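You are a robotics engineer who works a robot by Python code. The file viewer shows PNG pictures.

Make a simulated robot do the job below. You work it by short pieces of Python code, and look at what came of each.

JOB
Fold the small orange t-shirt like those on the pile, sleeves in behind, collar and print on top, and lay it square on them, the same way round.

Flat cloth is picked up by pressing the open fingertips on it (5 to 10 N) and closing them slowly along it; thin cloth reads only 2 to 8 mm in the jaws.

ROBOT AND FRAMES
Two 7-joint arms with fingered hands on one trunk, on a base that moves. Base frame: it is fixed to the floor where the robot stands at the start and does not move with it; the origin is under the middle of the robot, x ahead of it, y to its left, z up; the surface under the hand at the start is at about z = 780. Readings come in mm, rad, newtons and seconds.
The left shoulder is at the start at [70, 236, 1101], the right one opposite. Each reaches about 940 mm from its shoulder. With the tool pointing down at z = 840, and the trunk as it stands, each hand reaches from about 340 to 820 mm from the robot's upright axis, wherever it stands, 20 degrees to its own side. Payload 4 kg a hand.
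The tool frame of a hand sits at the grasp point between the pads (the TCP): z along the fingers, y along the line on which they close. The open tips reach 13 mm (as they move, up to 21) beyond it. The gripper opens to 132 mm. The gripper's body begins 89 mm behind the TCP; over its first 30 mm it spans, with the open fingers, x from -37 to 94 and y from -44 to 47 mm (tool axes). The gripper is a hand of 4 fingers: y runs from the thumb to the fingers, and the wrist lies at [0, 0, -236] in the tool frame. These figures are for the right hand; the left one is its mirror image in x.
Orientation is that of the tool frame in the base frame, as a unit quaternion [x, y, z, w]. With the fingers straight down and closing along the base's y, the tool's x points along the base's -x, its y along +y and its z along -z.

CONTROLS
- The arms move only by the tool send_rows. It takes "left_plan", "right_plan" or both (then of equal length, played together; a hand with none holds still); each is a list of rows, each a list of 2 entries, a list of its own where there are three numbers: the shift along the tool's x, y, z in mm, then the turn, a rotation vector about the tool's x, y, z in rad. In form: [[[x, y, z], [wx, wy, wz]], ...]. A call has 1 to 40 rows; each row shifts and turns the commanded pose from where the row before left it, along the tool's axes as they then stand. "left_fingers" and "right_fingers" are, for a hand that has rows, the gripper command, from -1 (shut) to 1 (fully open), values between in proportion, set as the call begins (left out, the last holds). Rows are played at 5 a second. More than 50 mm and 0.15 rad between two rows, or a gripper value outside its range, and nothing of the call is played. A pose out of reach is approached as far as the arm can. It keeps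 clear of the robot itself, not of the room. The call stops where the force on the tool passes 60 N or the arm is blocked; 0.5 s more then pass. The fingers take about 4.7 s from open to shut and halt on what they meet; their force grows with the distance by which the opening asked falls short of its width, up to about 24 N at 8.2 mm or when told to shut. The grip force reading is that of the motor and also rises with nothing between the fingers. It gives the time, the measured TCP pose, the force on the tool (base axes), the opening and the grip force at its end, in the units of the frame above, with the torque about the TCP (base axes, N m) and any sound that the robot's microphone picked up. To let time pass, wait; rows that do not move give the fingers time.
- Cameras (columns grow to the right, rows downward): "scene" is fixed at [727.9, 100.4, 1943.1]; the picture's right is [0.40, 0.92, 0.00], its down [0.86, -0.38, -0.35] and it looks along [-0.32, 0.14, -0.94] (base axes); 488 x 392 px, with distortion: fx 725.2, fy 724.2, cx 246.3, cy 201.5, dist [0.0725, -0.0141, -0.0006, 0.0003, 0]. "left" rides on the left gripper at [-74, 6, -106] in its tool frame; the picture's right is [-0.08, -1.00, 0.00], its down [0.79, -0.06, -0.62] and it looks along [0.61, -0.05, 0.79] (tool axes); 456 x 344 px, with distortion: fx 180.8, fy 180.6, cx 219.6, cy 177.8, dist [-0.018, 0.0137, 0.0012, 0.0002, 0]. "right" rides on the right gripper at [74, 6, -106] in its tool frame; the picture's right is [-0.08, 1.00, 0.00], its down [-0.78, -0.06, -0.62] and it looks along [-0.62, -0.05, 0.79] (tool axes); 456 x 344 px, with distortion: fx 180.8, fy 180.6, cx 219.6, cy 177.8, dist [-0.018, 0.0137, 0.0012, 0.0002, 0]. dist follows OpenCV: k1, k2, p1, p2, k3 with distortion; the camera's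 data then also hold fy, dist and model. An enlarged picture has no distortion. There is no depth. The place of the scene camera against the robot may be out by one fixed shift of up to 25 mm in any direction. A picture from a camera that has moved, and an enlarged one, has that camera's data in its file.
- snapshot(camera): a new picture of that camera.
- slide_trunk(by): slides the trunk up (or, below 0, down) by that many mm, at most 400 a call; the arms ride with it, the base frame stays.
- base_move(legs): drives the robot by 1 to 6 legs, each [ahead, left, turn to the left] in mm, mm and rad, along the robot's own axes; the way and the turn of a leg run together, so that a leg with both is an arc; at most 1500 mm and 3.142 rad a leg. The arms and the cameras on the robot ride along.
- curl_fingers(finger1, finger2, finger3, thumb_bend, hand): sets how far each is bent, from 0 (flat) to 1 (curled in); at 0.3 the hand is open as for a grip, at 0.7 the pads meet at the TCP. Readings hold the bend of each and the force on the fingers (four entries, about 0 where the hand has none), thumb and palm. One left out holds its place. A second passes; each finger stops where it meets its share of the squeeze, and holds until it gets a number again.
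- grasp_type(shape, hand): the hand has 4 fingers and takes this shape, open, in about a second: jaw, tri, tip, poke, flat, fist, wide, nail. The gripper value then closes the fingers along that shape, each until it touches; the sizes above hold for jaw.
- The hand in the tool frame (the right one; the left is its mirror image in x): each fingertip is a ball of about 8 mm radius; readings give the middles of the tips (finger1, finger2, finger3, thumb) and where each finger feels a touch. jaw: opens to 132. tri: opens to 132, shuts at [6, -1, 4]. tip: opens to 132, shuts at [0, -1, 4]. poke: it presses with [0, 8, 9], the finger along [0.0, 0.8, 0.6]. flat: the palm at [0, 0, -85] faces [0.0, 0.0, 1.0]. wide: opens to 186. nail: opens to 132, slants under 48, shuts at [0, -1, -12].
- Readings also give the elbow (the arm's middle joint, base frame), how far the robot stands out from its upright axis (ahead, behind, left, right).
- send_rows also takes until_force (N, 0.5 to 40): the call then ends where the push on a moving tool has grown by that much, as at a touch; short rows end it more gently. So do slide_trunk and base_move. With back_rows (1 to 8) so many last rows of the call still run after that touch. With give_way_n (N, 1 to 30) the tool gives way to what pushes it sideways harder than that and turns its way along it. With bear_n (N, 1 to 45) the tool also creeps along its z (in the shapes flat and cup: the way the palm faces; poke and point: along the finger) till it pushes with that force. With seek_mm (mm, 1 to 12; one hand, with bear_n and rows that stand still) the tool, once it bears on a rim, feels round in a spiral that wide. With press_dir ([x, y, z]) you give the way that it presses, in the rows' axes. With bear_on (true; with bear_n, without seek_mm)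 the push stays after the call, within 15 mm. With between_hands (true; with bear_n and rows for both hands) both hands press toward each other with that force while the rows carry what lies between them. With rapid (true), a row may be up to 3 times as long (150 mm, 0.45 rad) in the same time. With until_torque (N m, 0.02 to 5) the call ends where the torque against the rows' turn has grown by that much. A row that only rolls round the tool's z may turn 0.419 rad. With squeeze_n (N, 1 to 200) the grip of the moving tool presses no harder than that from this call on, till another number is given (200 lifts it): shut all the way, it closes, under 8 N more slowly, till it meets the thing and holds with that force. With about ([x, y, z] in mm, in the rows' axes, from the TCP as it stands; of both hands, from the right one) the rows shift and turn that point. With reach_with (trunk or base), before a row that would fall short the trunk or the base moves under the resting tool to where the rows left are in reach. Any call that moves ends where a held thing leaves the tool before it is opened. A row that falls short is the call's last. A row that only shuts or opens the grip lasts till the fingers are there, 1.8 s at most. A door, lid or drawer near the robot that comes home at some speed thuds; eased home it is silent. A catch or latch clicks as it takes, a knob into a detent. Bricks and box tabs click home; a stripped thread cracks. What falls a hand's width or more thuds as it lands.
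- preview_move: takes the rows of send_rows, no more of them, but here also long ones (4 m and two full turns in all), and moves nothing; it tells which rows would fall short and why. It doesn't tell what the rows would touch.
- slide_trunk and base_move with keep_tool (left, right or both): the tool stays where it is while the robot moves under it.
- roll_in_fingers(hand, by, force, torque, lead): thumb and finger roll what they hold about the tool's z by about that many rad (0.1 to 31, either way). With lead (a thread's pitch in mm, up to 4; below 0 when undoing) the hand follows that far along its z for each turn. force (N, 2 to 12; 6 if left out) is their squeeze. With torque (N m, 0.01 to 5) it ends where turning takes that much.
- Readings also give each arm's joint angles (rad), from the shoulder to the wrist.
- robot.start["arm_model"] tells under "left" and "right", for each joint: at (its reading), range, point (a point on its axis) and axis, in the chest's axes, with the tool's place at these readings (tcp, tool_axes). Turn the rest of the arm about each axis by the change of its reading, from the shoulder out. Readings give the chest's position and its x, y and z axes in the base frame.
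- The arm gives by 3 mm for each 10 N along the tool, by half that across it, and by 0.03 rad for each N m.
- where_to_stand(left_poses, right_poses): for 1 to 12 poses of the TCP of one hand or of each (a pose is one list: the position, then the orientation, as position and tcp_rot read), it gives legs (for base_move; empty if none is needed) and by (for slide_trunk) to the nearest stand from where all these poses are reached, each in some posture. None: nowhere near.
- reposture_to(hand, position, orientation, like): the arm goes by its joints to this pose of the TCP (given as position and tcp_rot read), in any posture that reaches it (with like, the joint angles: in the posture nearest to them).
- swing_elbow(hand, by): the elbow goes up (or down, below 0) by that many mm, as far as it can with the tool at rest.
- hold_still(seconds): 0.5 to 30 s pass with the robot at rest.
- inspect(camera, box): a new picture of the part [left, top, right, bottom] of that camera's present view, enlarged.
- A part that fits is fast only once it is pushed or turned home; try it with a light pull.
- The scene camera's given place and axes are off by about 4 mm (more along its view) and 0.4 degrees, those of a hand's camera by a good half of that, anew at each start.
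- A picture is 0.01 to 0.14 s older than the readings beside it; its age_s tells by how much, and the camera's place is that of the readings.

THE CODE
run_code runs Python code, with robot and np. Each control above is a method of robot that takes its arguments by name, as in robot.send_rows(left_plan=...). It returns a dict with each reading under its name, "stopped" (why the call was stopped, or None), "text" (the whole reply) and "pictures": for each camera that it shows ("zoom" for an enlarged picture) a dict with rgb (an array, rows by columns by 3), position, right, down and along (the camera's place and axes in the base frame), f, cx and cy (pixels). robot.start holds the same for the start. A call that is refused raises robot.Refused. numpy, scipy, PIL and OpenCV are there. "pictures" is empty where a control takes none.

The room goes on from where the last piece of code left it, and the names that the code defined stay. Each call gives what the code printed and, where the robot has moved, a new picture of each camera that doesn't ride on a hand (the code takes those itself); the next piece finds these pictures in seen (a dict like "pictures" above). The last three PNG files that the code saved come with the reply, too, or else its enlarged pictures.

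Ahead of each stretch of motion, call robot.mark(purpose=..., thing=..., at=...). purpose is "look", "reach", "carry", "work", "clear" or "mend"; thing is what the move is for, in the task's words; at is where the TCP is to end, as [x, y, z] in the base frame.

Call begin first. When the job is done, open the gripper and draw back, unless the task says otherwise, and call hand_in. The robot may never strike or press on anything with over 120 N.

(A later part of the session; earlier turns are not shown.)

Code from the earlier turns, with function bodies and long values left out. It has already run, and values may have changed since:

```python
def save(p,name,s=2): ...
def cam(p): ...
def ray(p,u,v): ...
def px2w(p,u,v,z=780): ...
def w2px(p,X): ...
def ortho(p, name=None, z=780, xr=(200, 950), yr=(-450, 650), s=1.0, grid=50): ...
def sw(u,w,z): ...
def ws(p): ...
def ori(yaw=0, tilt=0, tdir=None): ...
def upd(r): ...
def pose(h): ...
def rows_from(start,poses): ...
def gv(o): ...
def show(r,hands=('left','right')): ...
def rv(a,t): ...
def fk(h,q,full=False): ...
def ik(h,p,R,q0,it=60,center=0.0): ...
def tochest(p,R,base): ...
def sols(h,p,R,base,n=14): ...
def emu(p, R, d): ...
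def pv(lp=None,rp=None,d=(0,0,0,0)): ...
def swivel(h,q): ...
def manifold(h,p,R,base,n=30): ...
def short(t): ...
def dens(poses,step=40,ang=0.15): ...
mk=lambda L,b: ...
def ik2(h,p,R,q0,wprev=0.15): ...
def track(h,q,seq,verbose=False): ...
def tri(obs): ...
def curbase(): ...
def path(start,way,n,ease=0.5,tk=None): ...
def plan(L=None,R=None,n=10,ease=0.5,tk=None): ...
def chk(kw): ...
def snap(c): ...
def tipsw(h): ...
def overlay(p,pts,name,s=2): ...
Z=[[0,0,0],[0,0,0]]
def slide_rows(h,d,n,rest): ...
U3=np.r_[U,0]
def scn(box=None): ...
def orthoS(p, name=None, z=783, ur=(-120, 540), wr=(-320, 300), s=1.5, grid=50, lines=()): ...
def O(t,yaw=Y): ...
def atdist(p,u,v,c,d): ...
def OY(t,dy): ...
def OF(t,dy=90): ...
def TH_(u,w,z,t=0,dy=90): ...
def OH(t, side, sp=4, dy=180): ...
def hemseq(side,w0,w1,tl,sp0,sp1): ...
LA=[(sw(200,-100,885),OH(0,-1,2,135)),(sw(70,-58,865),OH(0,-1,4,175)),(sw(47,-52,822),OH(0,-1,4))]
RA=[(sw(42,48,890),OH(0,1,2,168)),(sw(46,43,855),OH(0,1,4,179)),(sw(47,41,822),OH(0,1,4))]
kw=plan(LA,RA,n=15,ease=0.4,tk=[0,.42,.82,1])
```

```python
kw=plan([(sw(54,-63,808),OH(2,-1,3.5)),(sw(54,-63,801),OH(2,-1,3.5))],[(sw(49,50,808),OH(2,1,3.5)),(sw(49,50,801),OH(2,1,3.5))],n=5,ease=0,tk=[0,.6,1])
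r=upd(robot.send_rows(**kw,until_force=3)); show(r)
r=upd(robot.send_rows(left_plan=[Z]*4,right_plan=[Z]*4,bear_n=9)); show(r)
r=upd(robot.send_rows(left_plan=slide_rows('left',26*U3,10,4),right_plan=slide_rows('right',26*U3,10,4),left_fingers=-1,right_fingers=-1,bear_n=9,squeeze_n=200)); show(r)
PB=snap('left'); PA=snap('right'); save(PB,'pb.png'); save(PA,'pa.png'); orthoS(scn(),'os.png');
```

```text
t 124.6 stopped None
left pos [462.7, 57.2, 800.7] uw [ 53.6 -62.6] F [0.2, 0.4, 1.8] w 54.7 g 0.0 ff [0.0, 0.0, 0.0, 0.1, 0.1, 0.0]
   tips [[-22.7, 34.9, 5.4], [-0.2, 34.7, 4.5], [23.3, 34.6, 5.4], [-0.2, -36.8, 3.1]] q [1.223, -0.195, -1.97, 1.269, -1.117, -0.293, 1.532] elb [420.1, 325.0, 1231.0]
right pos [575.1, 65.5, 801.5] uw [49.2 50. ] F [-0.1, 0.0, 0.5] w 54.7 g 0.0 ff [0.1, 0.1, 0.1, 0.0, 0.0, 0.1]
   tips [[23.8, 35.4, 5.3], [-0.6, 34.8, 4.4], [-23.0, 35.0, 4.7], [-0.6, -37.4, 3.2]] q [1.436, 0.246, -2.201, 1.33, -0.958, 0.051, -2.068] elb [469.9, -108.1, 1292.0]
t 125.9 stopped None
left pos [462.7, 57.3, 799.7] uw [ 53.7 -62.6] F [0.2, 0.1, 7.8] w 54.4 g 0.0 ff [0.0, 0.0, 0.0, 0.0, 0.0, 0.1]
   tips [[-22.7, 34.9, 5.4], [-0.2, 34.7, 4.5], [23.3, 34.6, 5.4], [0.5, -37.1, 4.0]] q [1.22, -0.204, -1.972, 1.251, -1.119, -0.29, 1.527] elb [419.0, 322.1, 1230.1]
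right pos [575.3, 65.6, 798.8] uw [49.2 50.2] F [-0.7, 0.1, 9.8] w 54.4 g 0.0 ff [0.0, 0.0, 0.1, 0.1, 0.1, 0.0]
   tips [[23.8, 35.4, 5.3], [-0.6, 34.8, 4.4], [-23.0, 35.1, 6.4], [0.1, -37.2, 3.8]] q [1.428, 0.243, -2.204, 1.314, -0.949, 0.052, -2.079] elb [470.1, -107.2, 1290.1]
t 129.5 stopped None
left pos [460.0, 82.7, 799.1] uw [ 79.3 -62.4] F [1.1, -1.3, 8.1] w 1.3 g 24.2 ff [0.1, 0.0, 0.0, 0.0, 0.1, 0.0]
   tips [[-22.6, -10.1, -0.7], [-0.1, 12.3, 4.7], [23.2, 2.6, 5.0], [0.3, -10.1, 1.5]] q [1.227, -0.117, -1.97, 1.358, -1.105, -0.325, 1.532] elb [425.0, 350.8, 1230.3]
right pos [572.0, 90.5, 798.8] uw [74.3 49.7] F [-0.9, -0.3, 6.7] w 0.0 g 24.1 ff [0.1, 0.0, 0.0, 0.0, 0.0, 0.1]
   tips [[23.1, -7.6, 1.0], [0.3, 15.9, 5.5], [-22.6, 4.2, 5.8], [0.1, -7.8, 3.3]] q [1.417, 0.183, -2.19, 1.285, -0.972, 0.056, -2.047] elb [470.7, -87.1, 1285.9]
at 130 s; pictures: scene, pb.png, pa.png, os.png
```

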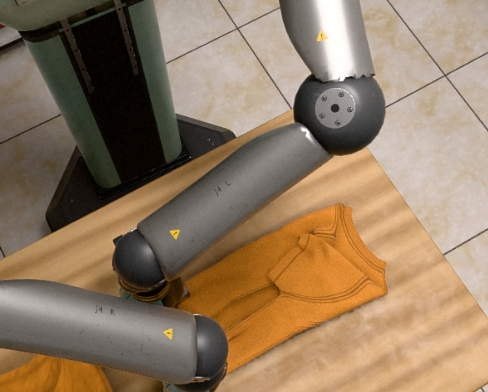

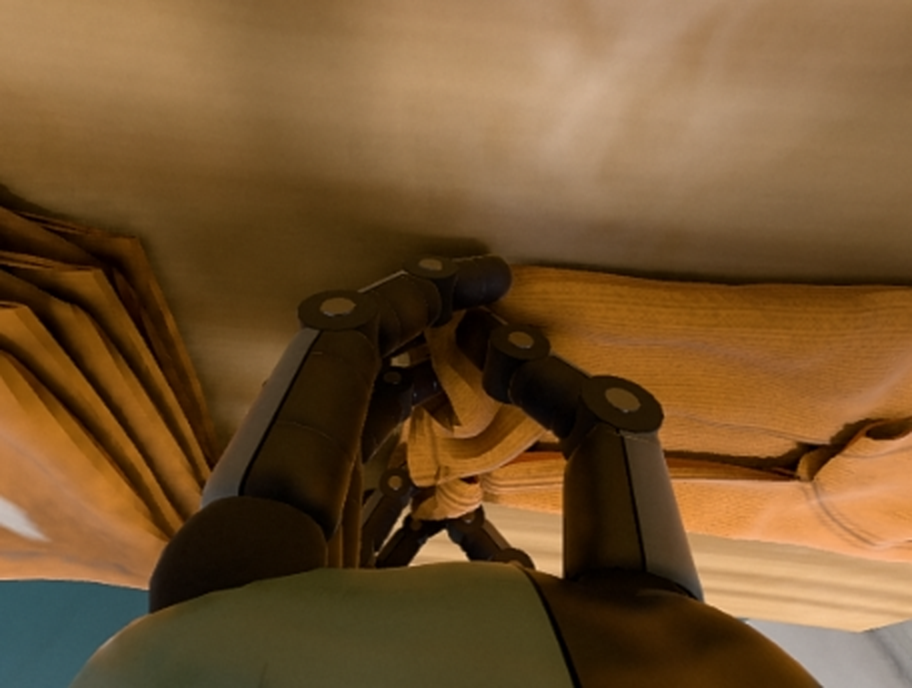

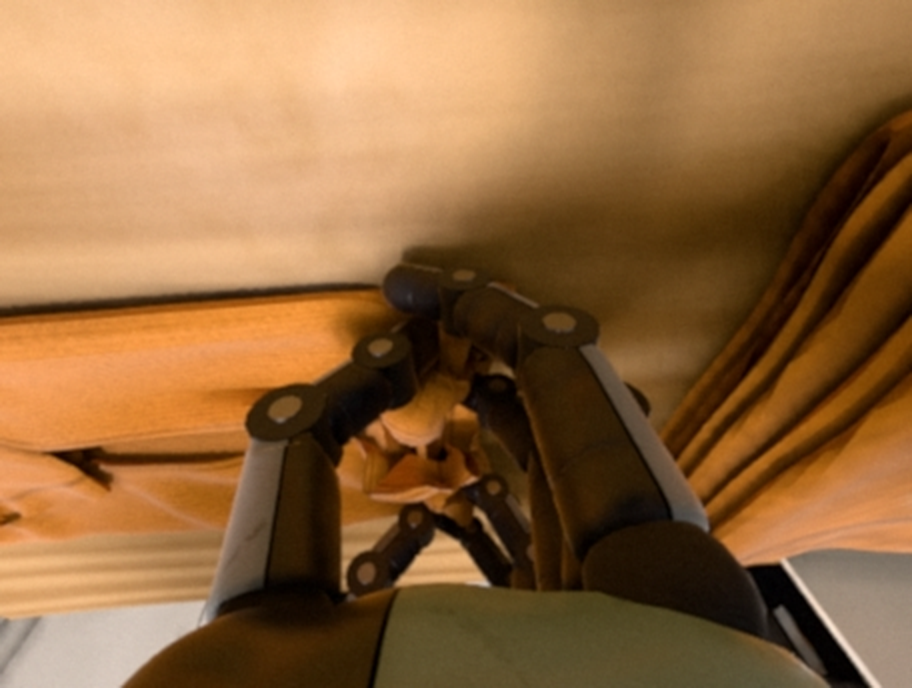

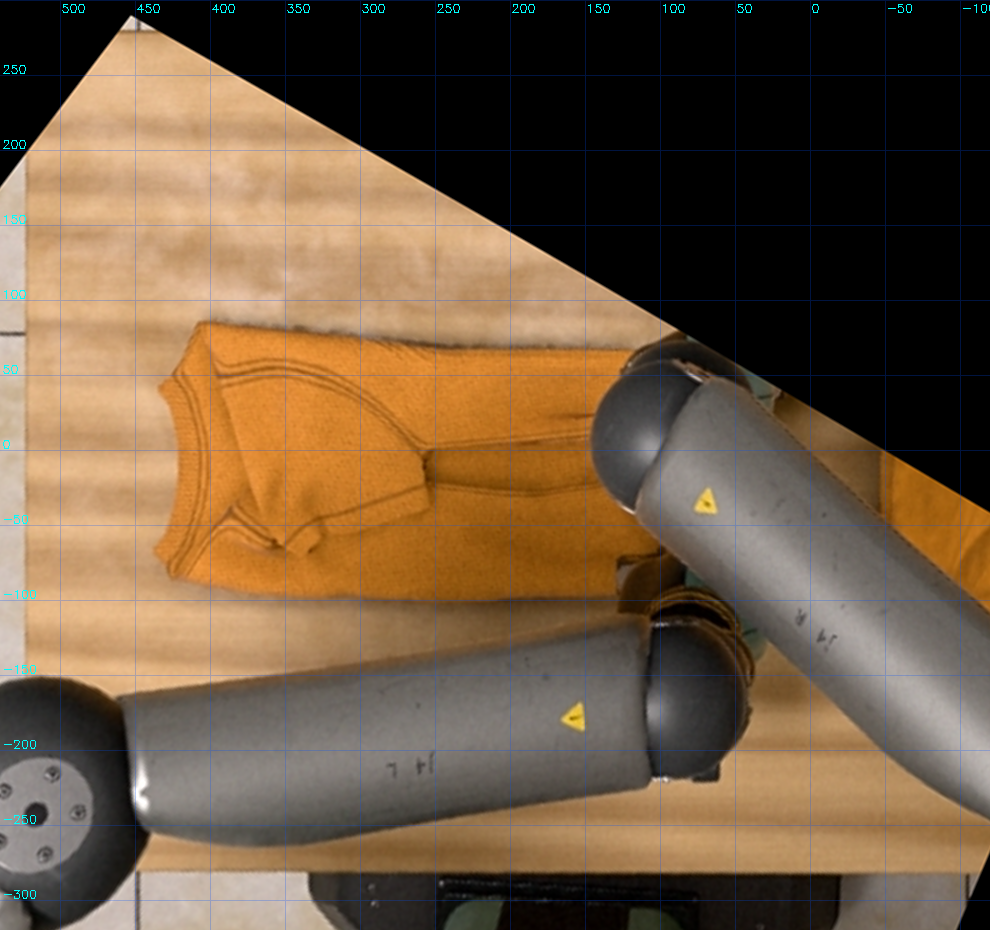

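```python
robot.mark(purpose='work',thing='fold the t-shirt in half, hem to shoulders',at=list(map(float,sw(333,-64,834))))
LA=[(sw(97,-62,838),OH(2,-1,4)),(sw(148,-63,890),OH(5,-1,7)),(sw(212,-64,922),OH(9,-1,10))]
RA=[(sw(93,50,838),OH(2,1,4)),(sw(146,49,892),OH(5,1,4)),(sw(213,48,925),OH(9,1,4))]
kw=plan(LA,RA,n=12,ease=0.7,tk=[0,.23,.62,1])
if chk(kw):
    r=upd(robot.send_rows(**kw)); show(r)
    PB=snap('left'); PA=snap('right'); save(PB,'pb.png'); save(PA,'pa.png'); orthoS(scn(),'os.png')
```

```text
left_plan max step 21.4 0.024
right_plan max step 22.3 0.019
every row is in reach
t 132.5 stopped None
left pos [442.8, 216.3, 919.7] uw [214.  -64.4] F [2.1, -0.3, 0.2] w 0.3 g 24.0 ff [0.1, 0.0, 0.0, 0.1, 0.1, 0.0]
   tips [[-22.6, -10.1, -0.7], [0.2, 12.3, 5.4], [23.0, 2.0, 4.8], [-0.8, -8.4, 1.8]] q [1.436, 0.389, -1.892, 2.103, -1.175, -0.497, 1.717] elb [426.8, 525.2, 1304.0]
right pos [554.0, 230.3, 923.0] uw [215.3  47.7] F [-1.9, -0.6, -0.6] w 0.0 g 24.0 ff [0.0, 0.1, 0.0, 0.0, 0.1, 0.0]
   tips [[22.7, -11.9, -1.1], [-0.6, 17.2, 5.3], [-22.6, 1.3, 5.5], [0.2, -5.5, 2.2]] q [1.583, -0.171, -2.058, 1.173, -1.286, 0.222, -1.848] elb [462.0, 38.0, 1348.1]
at 133 s; pictures: scene, pb.png, pa.png, os.png
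```

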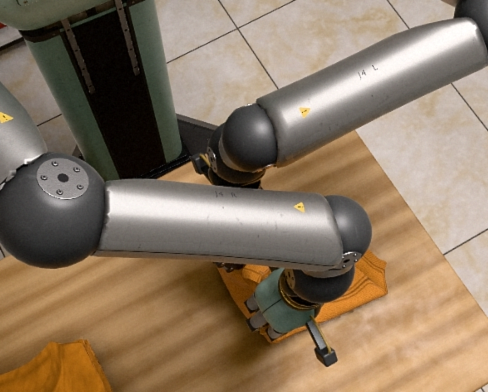

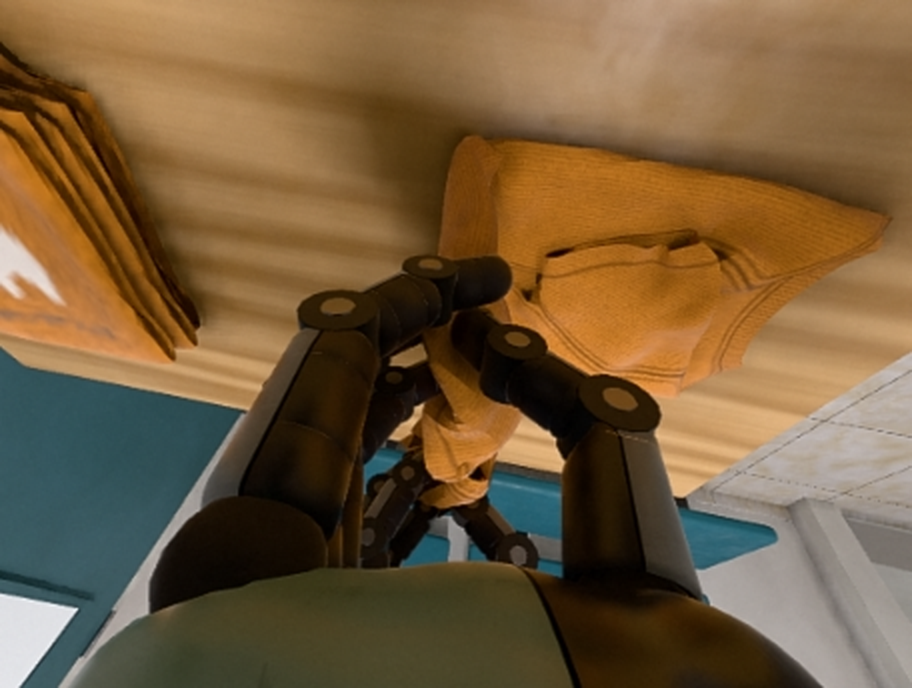

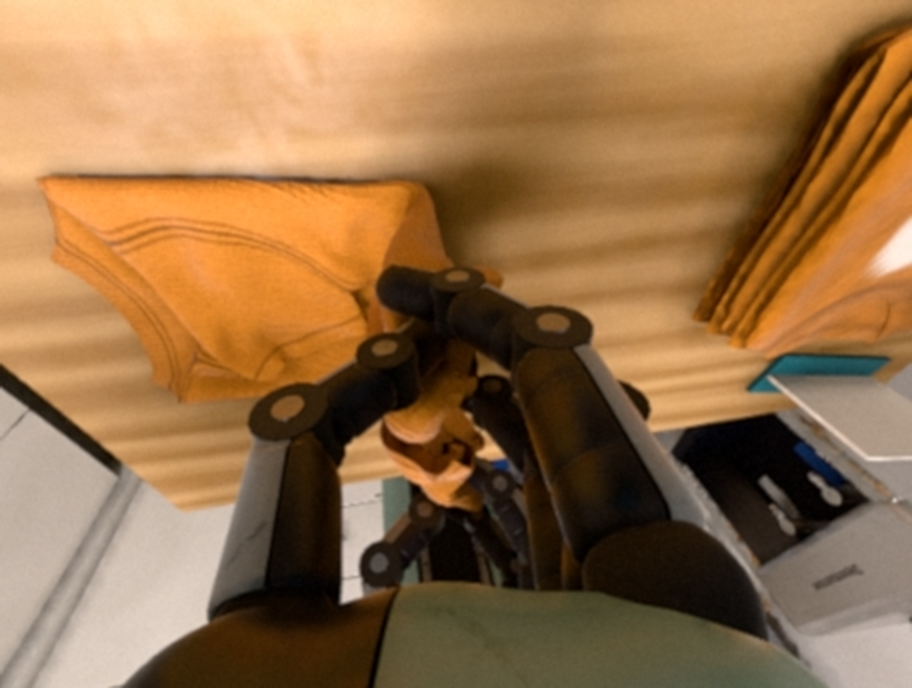

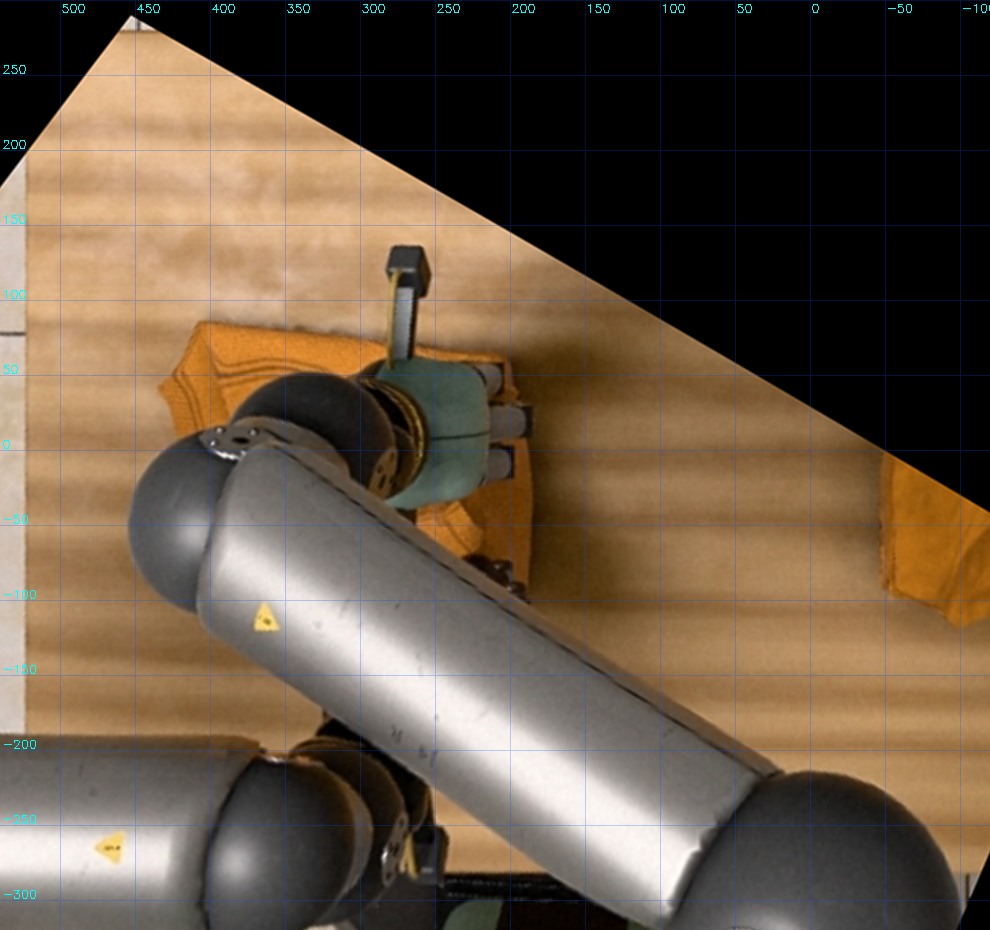

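```python
r=upd(robot.base_move(legs=[[0,0,0.35]],keep_tool='both')); show(r); print(r['robot x, y, heading'])
LA=[(sw(268,-63,903),OH(12,-1,11)),(sw(308,-62,864),OH(15,-1,11)),(sw(324,-62,838),OH(15,-1,11))]
RA=[(sw(270,45,905),OH(12,1,4)),(sw(310,45,865),OH(15,1,4)),(sw(326,45,838),OH(15,1,4))]
kw=plan(LA,RA,n=11,ease=0.7,tk=[0,.39,.78,1])
if not r['stopped'] and chk(kw):
    r=upd(robot.send_rows(**kw)); show(r)
PB=snap('left'); PA=snap('right'); save(PB,'pb.png'); save(PA,'pa.png'); orthoS(scn(),'os.png');
```

```text
t 136.1 stopped None
left pos [443.8, 217.1, 918.7] uw [214.6 -63.3] F [1.7, 0.1, 0.1] w 0.0 g 24.0 ff [0.0, 0.1, 0.0, 0.0, 0.0, 0.0]
   tips [[-23.2, -11.1, -1.0], [0.2, 12.3, 5.4], [23.0, 2.0, 4.8], [-0.8, -8.4, 1.8]] q [1.417, 0.033, -1.852, 1.822, -1.154, -0.377, 1.459] elb [339.9, 527.0, 1298.3]
right pos [554.6, 229.5, 921.9] uw [214.4  48.2] F [-1.6, -0.5, -0.6] w 0.0 g 24.6 ff [0.0, 0.1, 0.0, 0.0, 0.0, 0.0]
   tips [[22.7, -11.9, -1.1], [-0.6, 17.2, 5.3], [-22.6, 1.3, 5.5], [0.2, -5.5, 2.2]] q [1.604, 0.351, -2.033, 1.611, -1.274, 0.075, -1.597] elb [550.1, 23.9, 1357.0]
[44.6, 163.6, 0.406]
left_plan max step 17.9 0.017
right_plan max step 18.0 0.017
every row is in reach
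t 139.4 stopped None
left pos [432.0, 327.1, 837.3] uw [325.3 -62.6] F [0.7, 0.0, 0.1] w 0.0 g 24.2 ff [0.1, 0.1, 0.1, 0.0, 0.0, 0.0]
   tips [[-23.2, -11.1, -1.0], [-0.3, 12.9, 7.3], [23.5, 2.3, 4.1], [0.0, -8.0, 1.1]] q [1.278, 0.421, -1.969, 1.845, -0.784, -0.429, 0.976] elb [259.1, 638.0, 1253.0]
right pos [538.3, 340.2, 837.9] uw [326.3  44.5] F [-0.6, -0.6, -0.2] w 0.0 g 23.9 ff [0.0, 0.1, 0.0, 0.1, 0.1, 0.1]
   tips [[22.7, -11.9, -1.1], [0.4, 16.8, 6.8], [-22.6, 0.0, 5.2], [-0.3, -5.1, 1.1]] q [1.403, -0.178, -2.197, 0.908, -1.265, 0.255, -1.7] elb [473.0, 186.1, 1284.9]
at 139 s; pictures: scene, pb.png, pa.png, os.png
```

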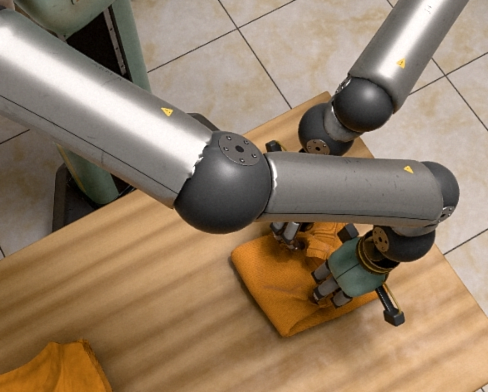

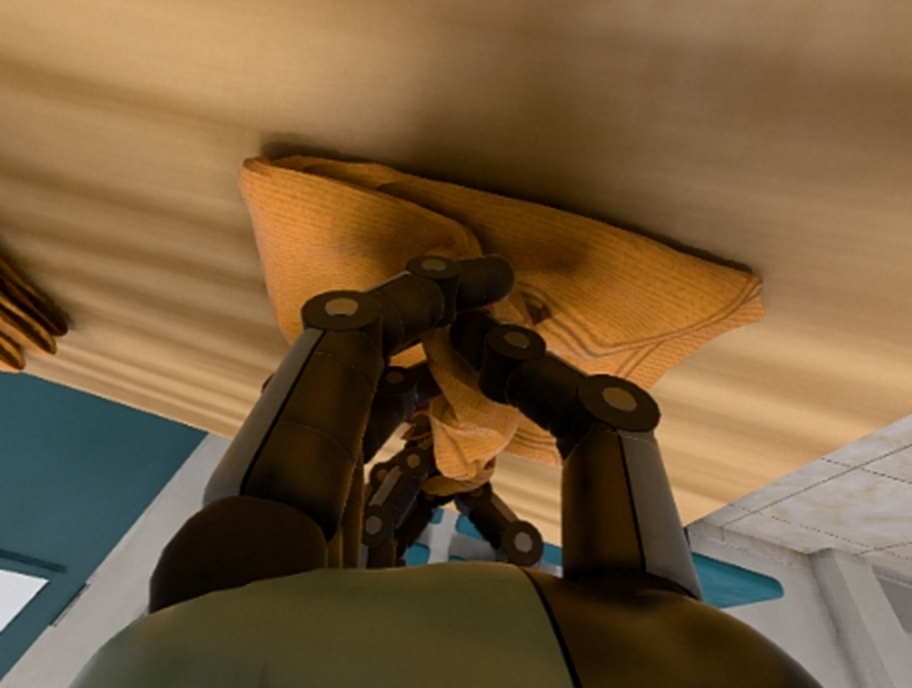

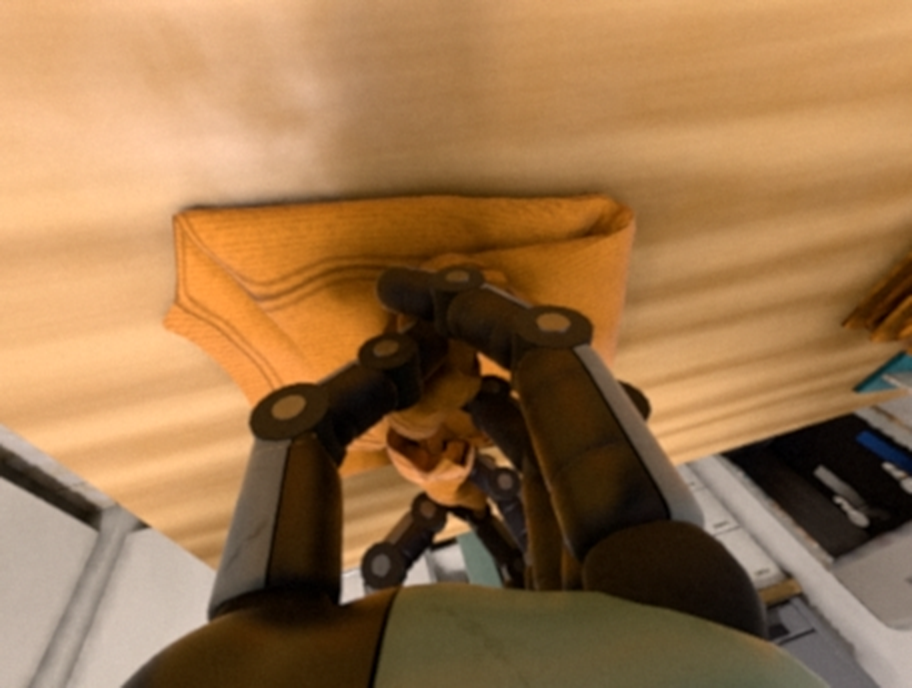

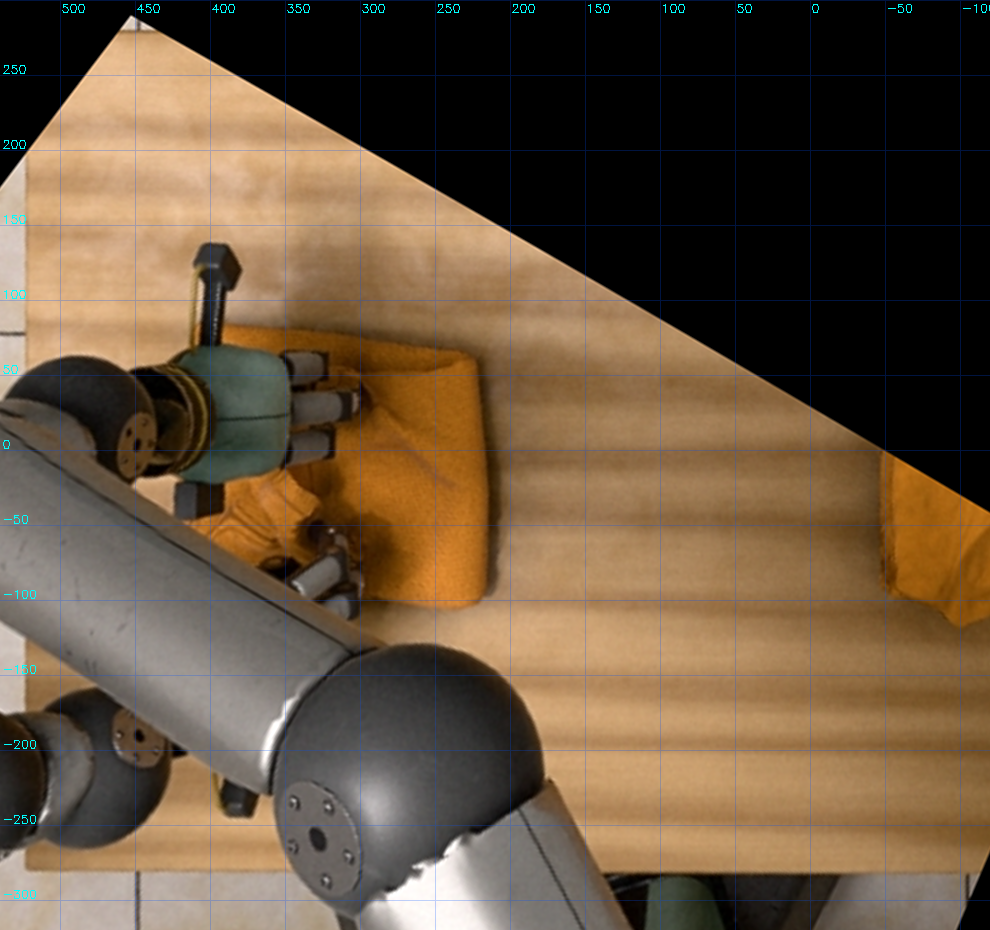

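```python
robot.mark(purpose='clear',thing='hem of the t-shirt',at=list(map(float,sw(340,-62,830))))
LA=[(sw(324,-62,829),OH(14,-1,10)),(sw(342,-62,830),OH(4,-1,9))]
RA=[(sw(326,45,829),OH(14,1,4)),(sw(344,45,830),OH(4,1,4))]
kw=plan(LA,RA,n=10,ease=0.2,tk=[0,.25,1])
if chk(kw):
    r=upd(robot.send_rows(**kw,left_fingers=gv(56),right_fingers=gv(56))); show(r)
PB=snap('left'); PA=snap('right'); save(PB,'pb.png'); save(PA,'pa.png'); orthoS(scn(),'os.png');
```

```text
left_plan max step 3.9 0.026
right_plan max step 4.1 0.026
every row is in reach
t 141.8 stopped None
left pos [430.7, 342.8, 830.5] uw [341.  -62.1] F [-0.2, -0.3, 0.4] w 56.0 g 0.0 ff [0.1, 0.1, 0.1, 0.0, 0.0, 0.0]
   tips [[-23.4, 35.8, 5.9], [0.1, 35.8, 4.4], [22.7, 35.8, 4.8], [0.3, -37.8, 2.7]] q [1.319, 0.283, -1.997, 1.782, -0.99, -0.461, 1.14] elb [291.9, 601.9, 1262.0]
right pos [536.6, 357.5, 829.9] uw [343.6  44.8] F [0.3, -0.1, -0.6] w 55.7 g 0.0 ff [0.1, 0.0, 0.1, 0.0, 0.0, 0.0]
   tips [[22.8, 35.8, 5.1], [-0.1, 36.2, 5.1], [-22.8, 36.1, 6.1], [-0.2, -38.5, 4.1]] q [1.412, -0.007, -2.103, 1.122, -1.093, 0.133, -1.662] elb [506.0, 138.0, 1288.8]
at 142 s; pictures: scene, pb.png, pa.png, os.png
```

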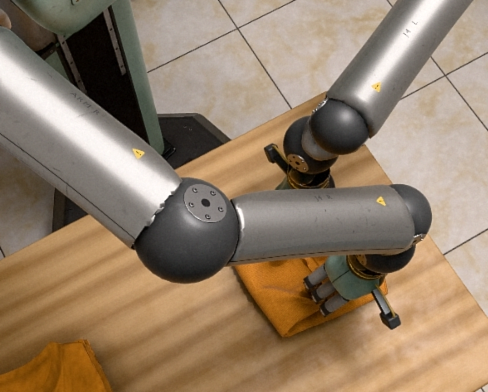

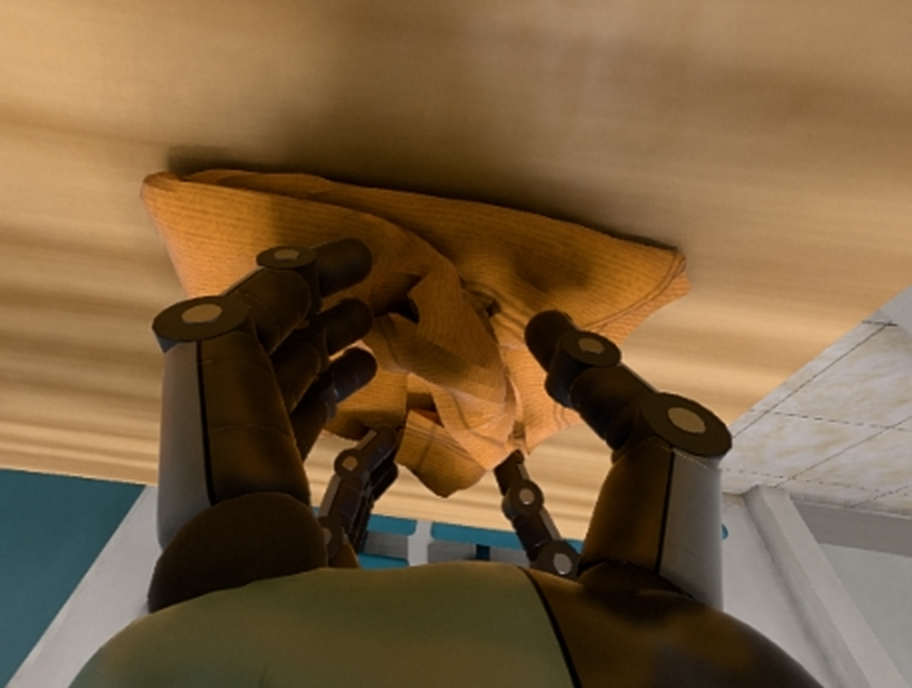

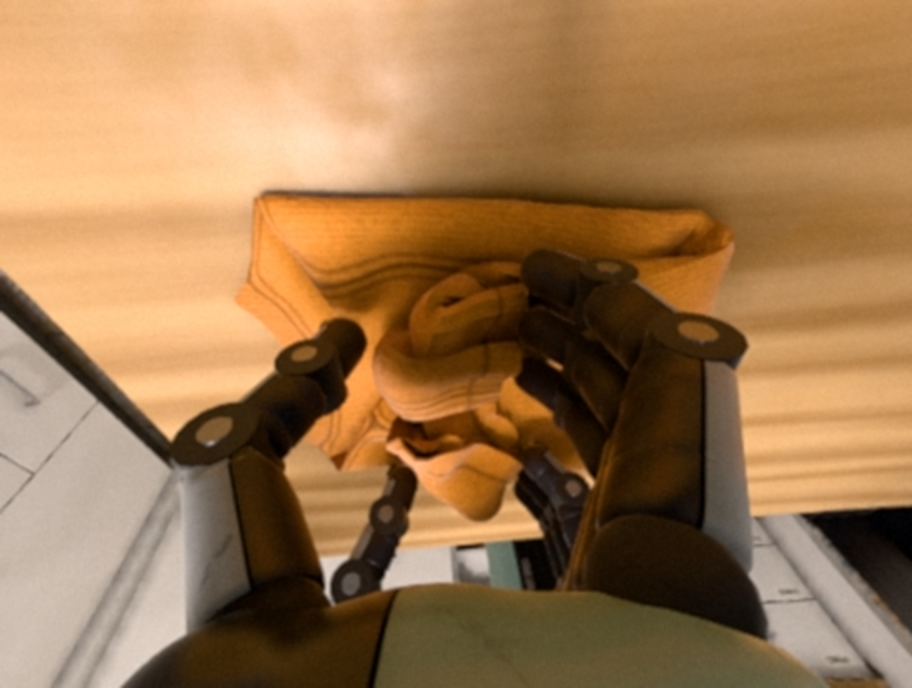

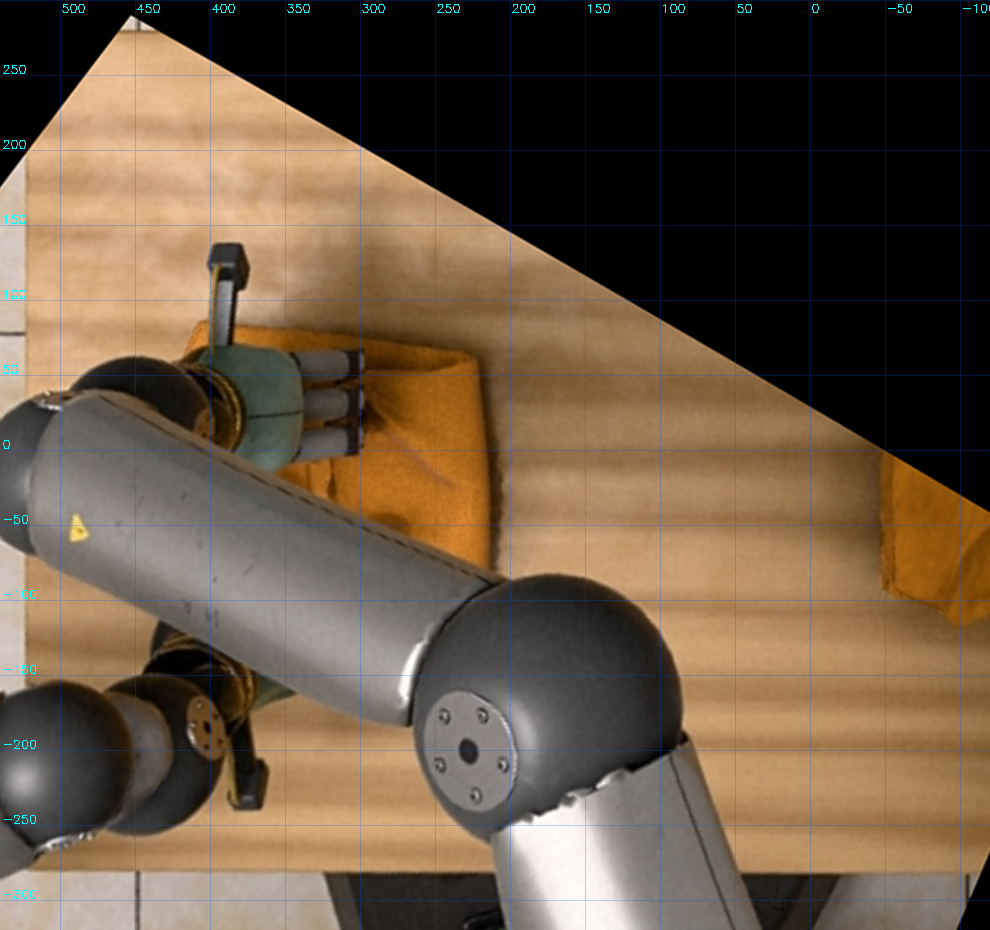

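```python
robot.mark(purpose='work',thing='smooth the hem of the t-shirt flat',at=list(map(float,sw(440,-60,824))))
LA=[(sw(385,-58,831),OH(2,-1,9)),(sw(415,-58,828),OH(0,-1,9))]
RA=[(sw(387,42,831),OH(2,1,4)),(sw(417,43,828),OH(0,1,4))]
kw=plan(LA,RA,n=10,ease=0.4,tk=[0,.6,1])
if chk(kw):
    r=upd(robot.send_rows(**kw)); show(r)
PB=snap('left'); PA=snap('right'); save(PB,'pb.png'); save(PA,'pa.png'); orthoS(scn(),'os.png');
```

```text
left_plan max step 8.8 0.01
right_plan max step 8.8 0.01
every row is in reach
t 144.4 stopped None
left pos [426.9, 417.3, 828.2] uw [415.5 -57.4] F [0.1, -0.4, 0.2] w 56.0 g 0.0 ff [0.0, 0.0, 0.0, 0.0, 0.0, 0.0]
   tips [[-23.4, 35.8, 5.9], [0.1, 35.8, 4.4], [22.7, 35.8, 4.8], [0.3, -37.8, 2.7]] q [1.363, 0.396, -2.044, 1.791, -0.988, -0.44, 1.04] elb [270.9, 635.1, 1277.0]
right pos [526.9, 430.8, 827.1] uw [417.6  43.4] F [0.0, 0.0, 0.2] w 55.7 g 0.1 ff [0.0, 0.0, 0.0, 0.0, 0.0, 0.0]
   tips [[22.8, 35.8, 5.1], [-0.1, 36.2, 5.1], [-22.8, 36.1, 6.1], [-0.2, -38.5, 4.1]] q [1.363, -0.192, -2.115, 0.848, -1.063, 0.229, -1.71] elb [467.0, 190.0, 1275.0]
at 144 s; pictures: scene, pb.png, pa.png, os.png
```

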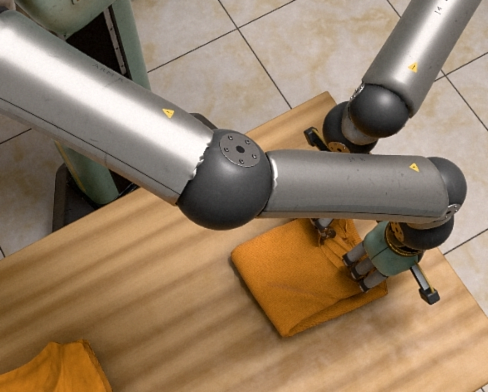

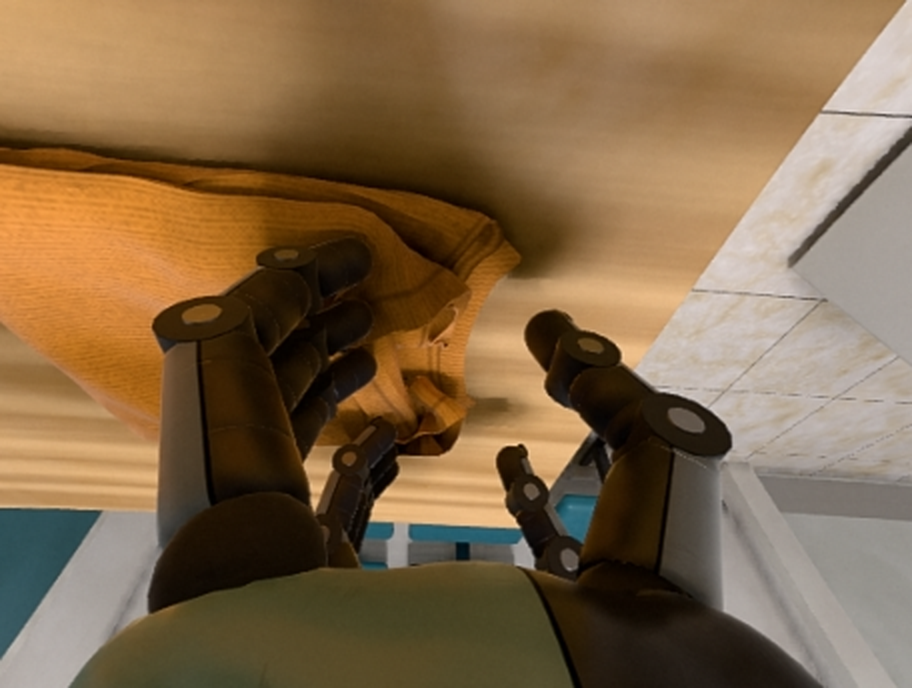

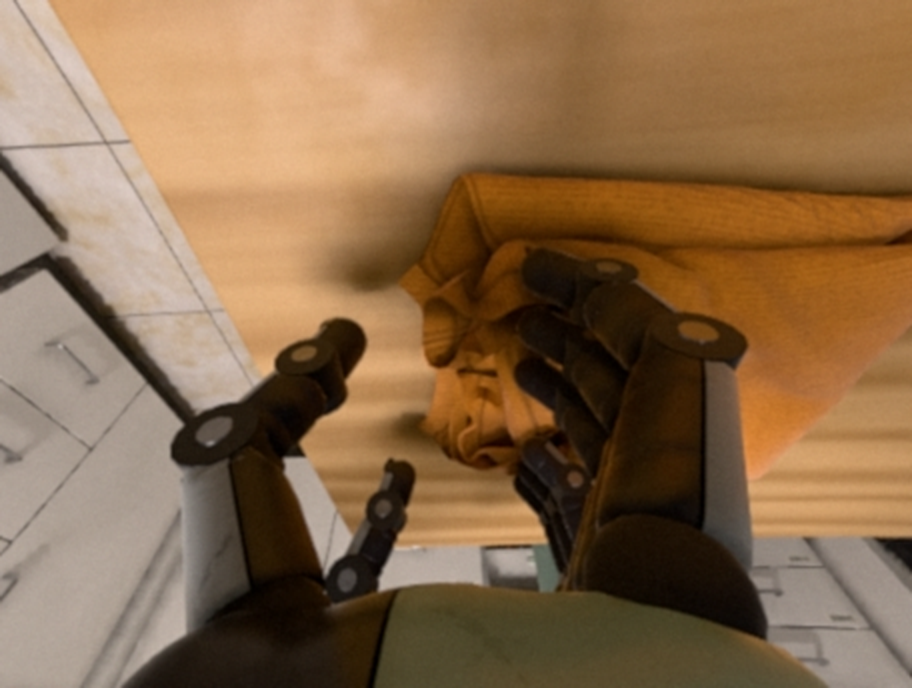

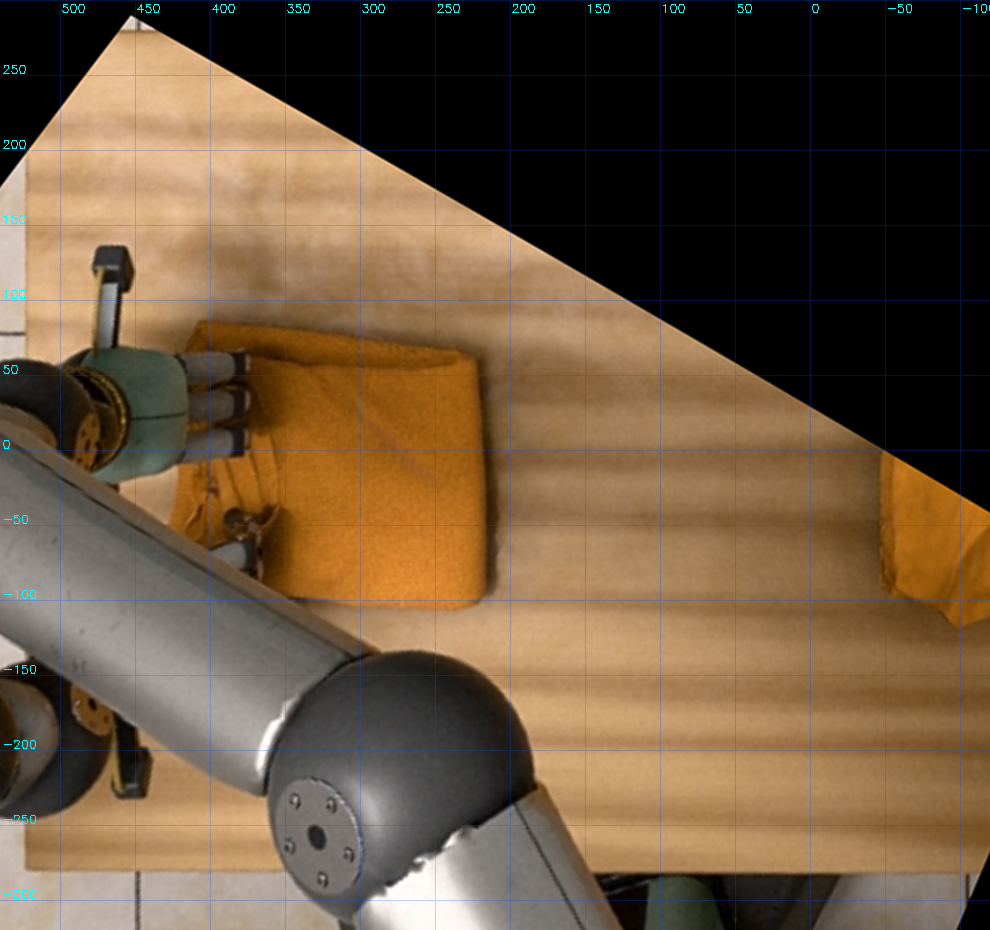

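```python
LA=[(sw(432,-58,821),OH(0,-1,8)),(sw(456,-59,820),OH(0,-1,8)),(sw(450,-62,870),OH(0,-1,8)),(sw(330,-72,890),OH(0,-1,6)),(sw(235,-78,880),OH(0,-1,4))]
RA=[(sw(432,43,821),OH(0,1,3)),(sw(456,43,820),OH(0,1,3)),(sw(450,43,870),OH(0,1,3)),(sw(330,43,890),OH(0,1,3)),(sw(237,42,880),OH(0,1,3))]
kw=plan(LA,RA,n=19,ease=0.2,tk=[0,.14,.3,.47,.75,1])
if chk(kw):
    r=upd(robot.send_rows(**kw,left_fingers=gv(46),right_fingers=gv(46))); show(r)
PB=snap('left'); PA=snap('right'); save(PB,'pb.png'); save(PA,'pa.png'); save(scn([220,180,400,350]),'z3.png')
```

```text
left_plan max step 30.6 0.007
right_plan max step 30.6 0.006
every row is in reach
t 149.4 stopped None
left pos [426.4, 235.8, 879.6] uw [235.2 -78.5] F [0.2, -0.4, 0.2] w 45.8 g 0.1 ff [0.0, 0.1, 0.0, 0.0, 0.0, 0.0]
   tips [[-23.2, 30.5, 5.5], [0.6, 30.7, 4.5], [23.1, 31.0, 5.8], [-0.2, -31.7, 4.2]] q [1.374, -0.063, -1.909, 1.677, -1.26, -0.309, 1.443] elb [347.9, 494.2, 1282.0]
right pos [545.7, 250.6, 880.6] uw [236.4  41.7] F [0.0, 0.2, -0.2] w 46.7 g 0.0 ff [0.1, 0.0, 0.0, 0.0, 0.0, 0.0]
   tips [[22.8, 30.9, 4.4], [0.1, 30.2, 4.9], [-22.9, 31.6, 5.4], [-0.6, -32.5, 2.9]] q [1.525, 0.412, -2.044, 1.641, -1.08, -0.03, -1.628] elb [551.1, 2.0, 1330.9]
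at 149 s; pictures: scene, pb.png, pa.png, z3.png
```

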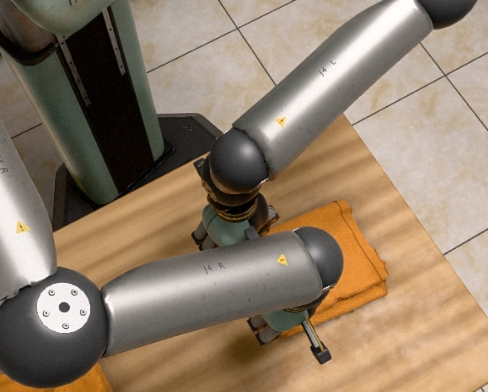

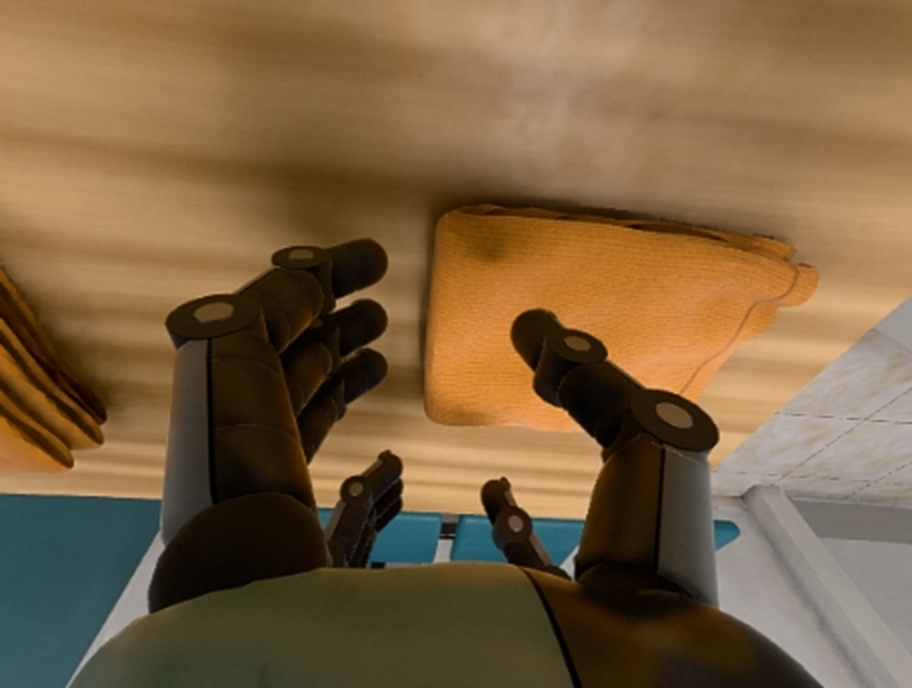

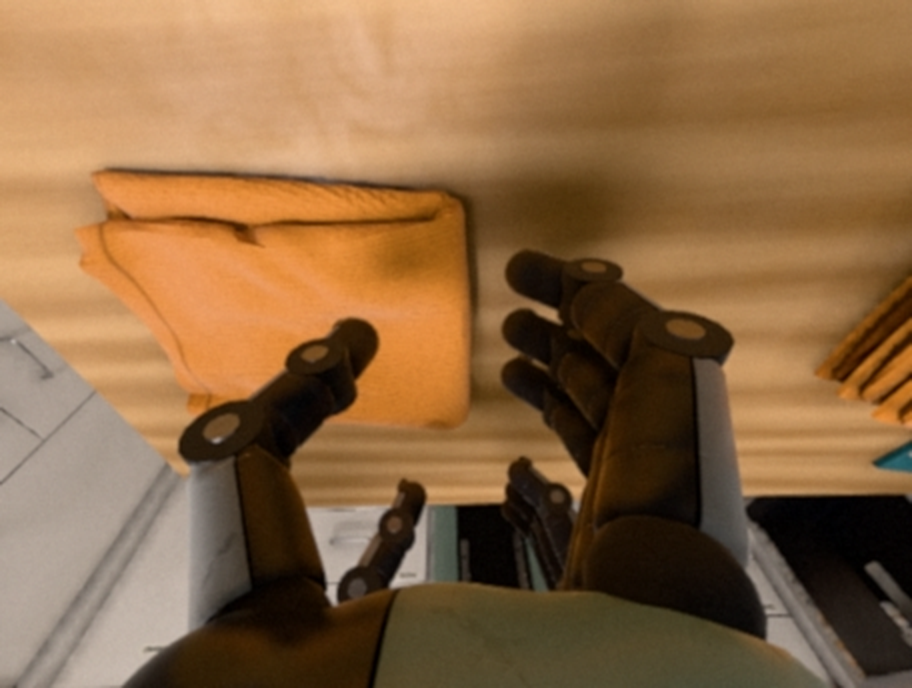

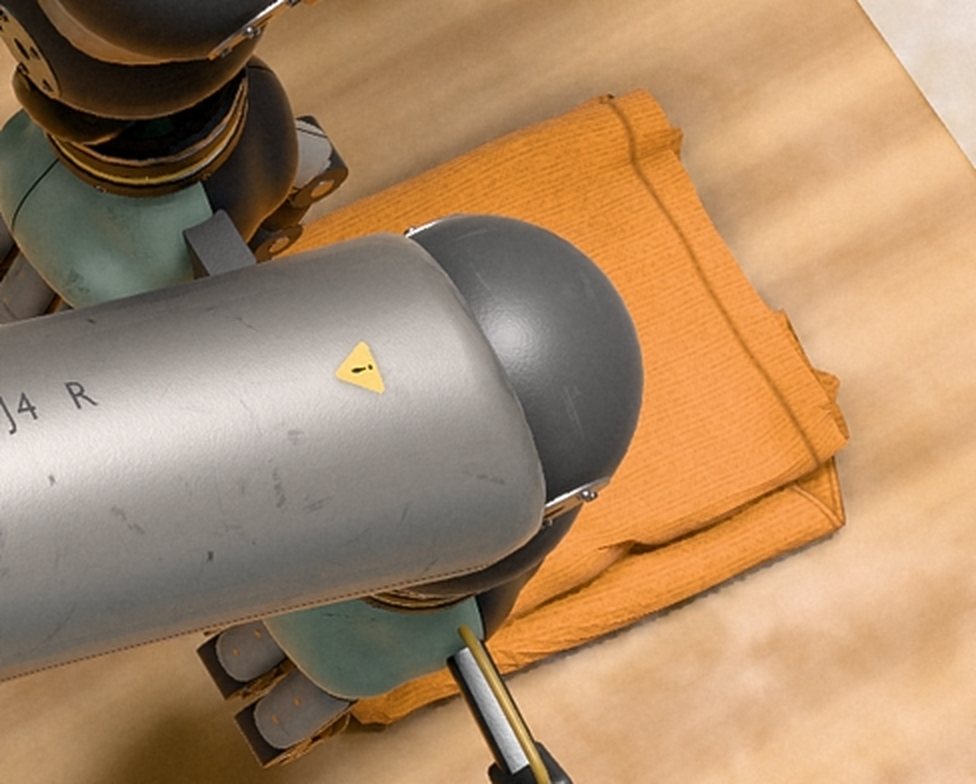

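```python
for nm,a,b in [('near fold corner',(220,108),(232,212)),('far fold corner',(214,208),(231,101))]:
    X,e=tri([(PB,*a),(PA,*b)]); print(nm,ws(X).round(1),X[2],e)
for nm,p in (('pl',PB),('pr',PA)): orthoS(p,nm+'.png',z=797,ur=(150,480),wr=(-150,130),s=2.5,grid=25)
print('nose L',[ws(px2w(PB,u,v,795)).round(1) for u,v in [(217,120),(214,150),(212,190)]],'nose R',[ws(px2w(PA,u,v,795)).round(1) for u,v in [(233,110),(234,150),(234,195)]])
zl=robot.inspect(camera='left',box=[200,80,420,245])['pictures']['zoom']; save(zl,'z1.png',2)
```

```text
near fold corner [231.5 -94.7] 812.4 [2.9, 2.9]
far fold corner [231.   62.7] 806.0 [6.7, 6.7]
nose L [array([232.7, -74.9]), array([231.7, -36.4]), array([232.8,  33.9])] nose R [array([222.1,  50.2]), array([222.3,   1.6]), array([224.3, -76.7])]
at 149 s; pictures: pl.png, pr.png, z1.png
```

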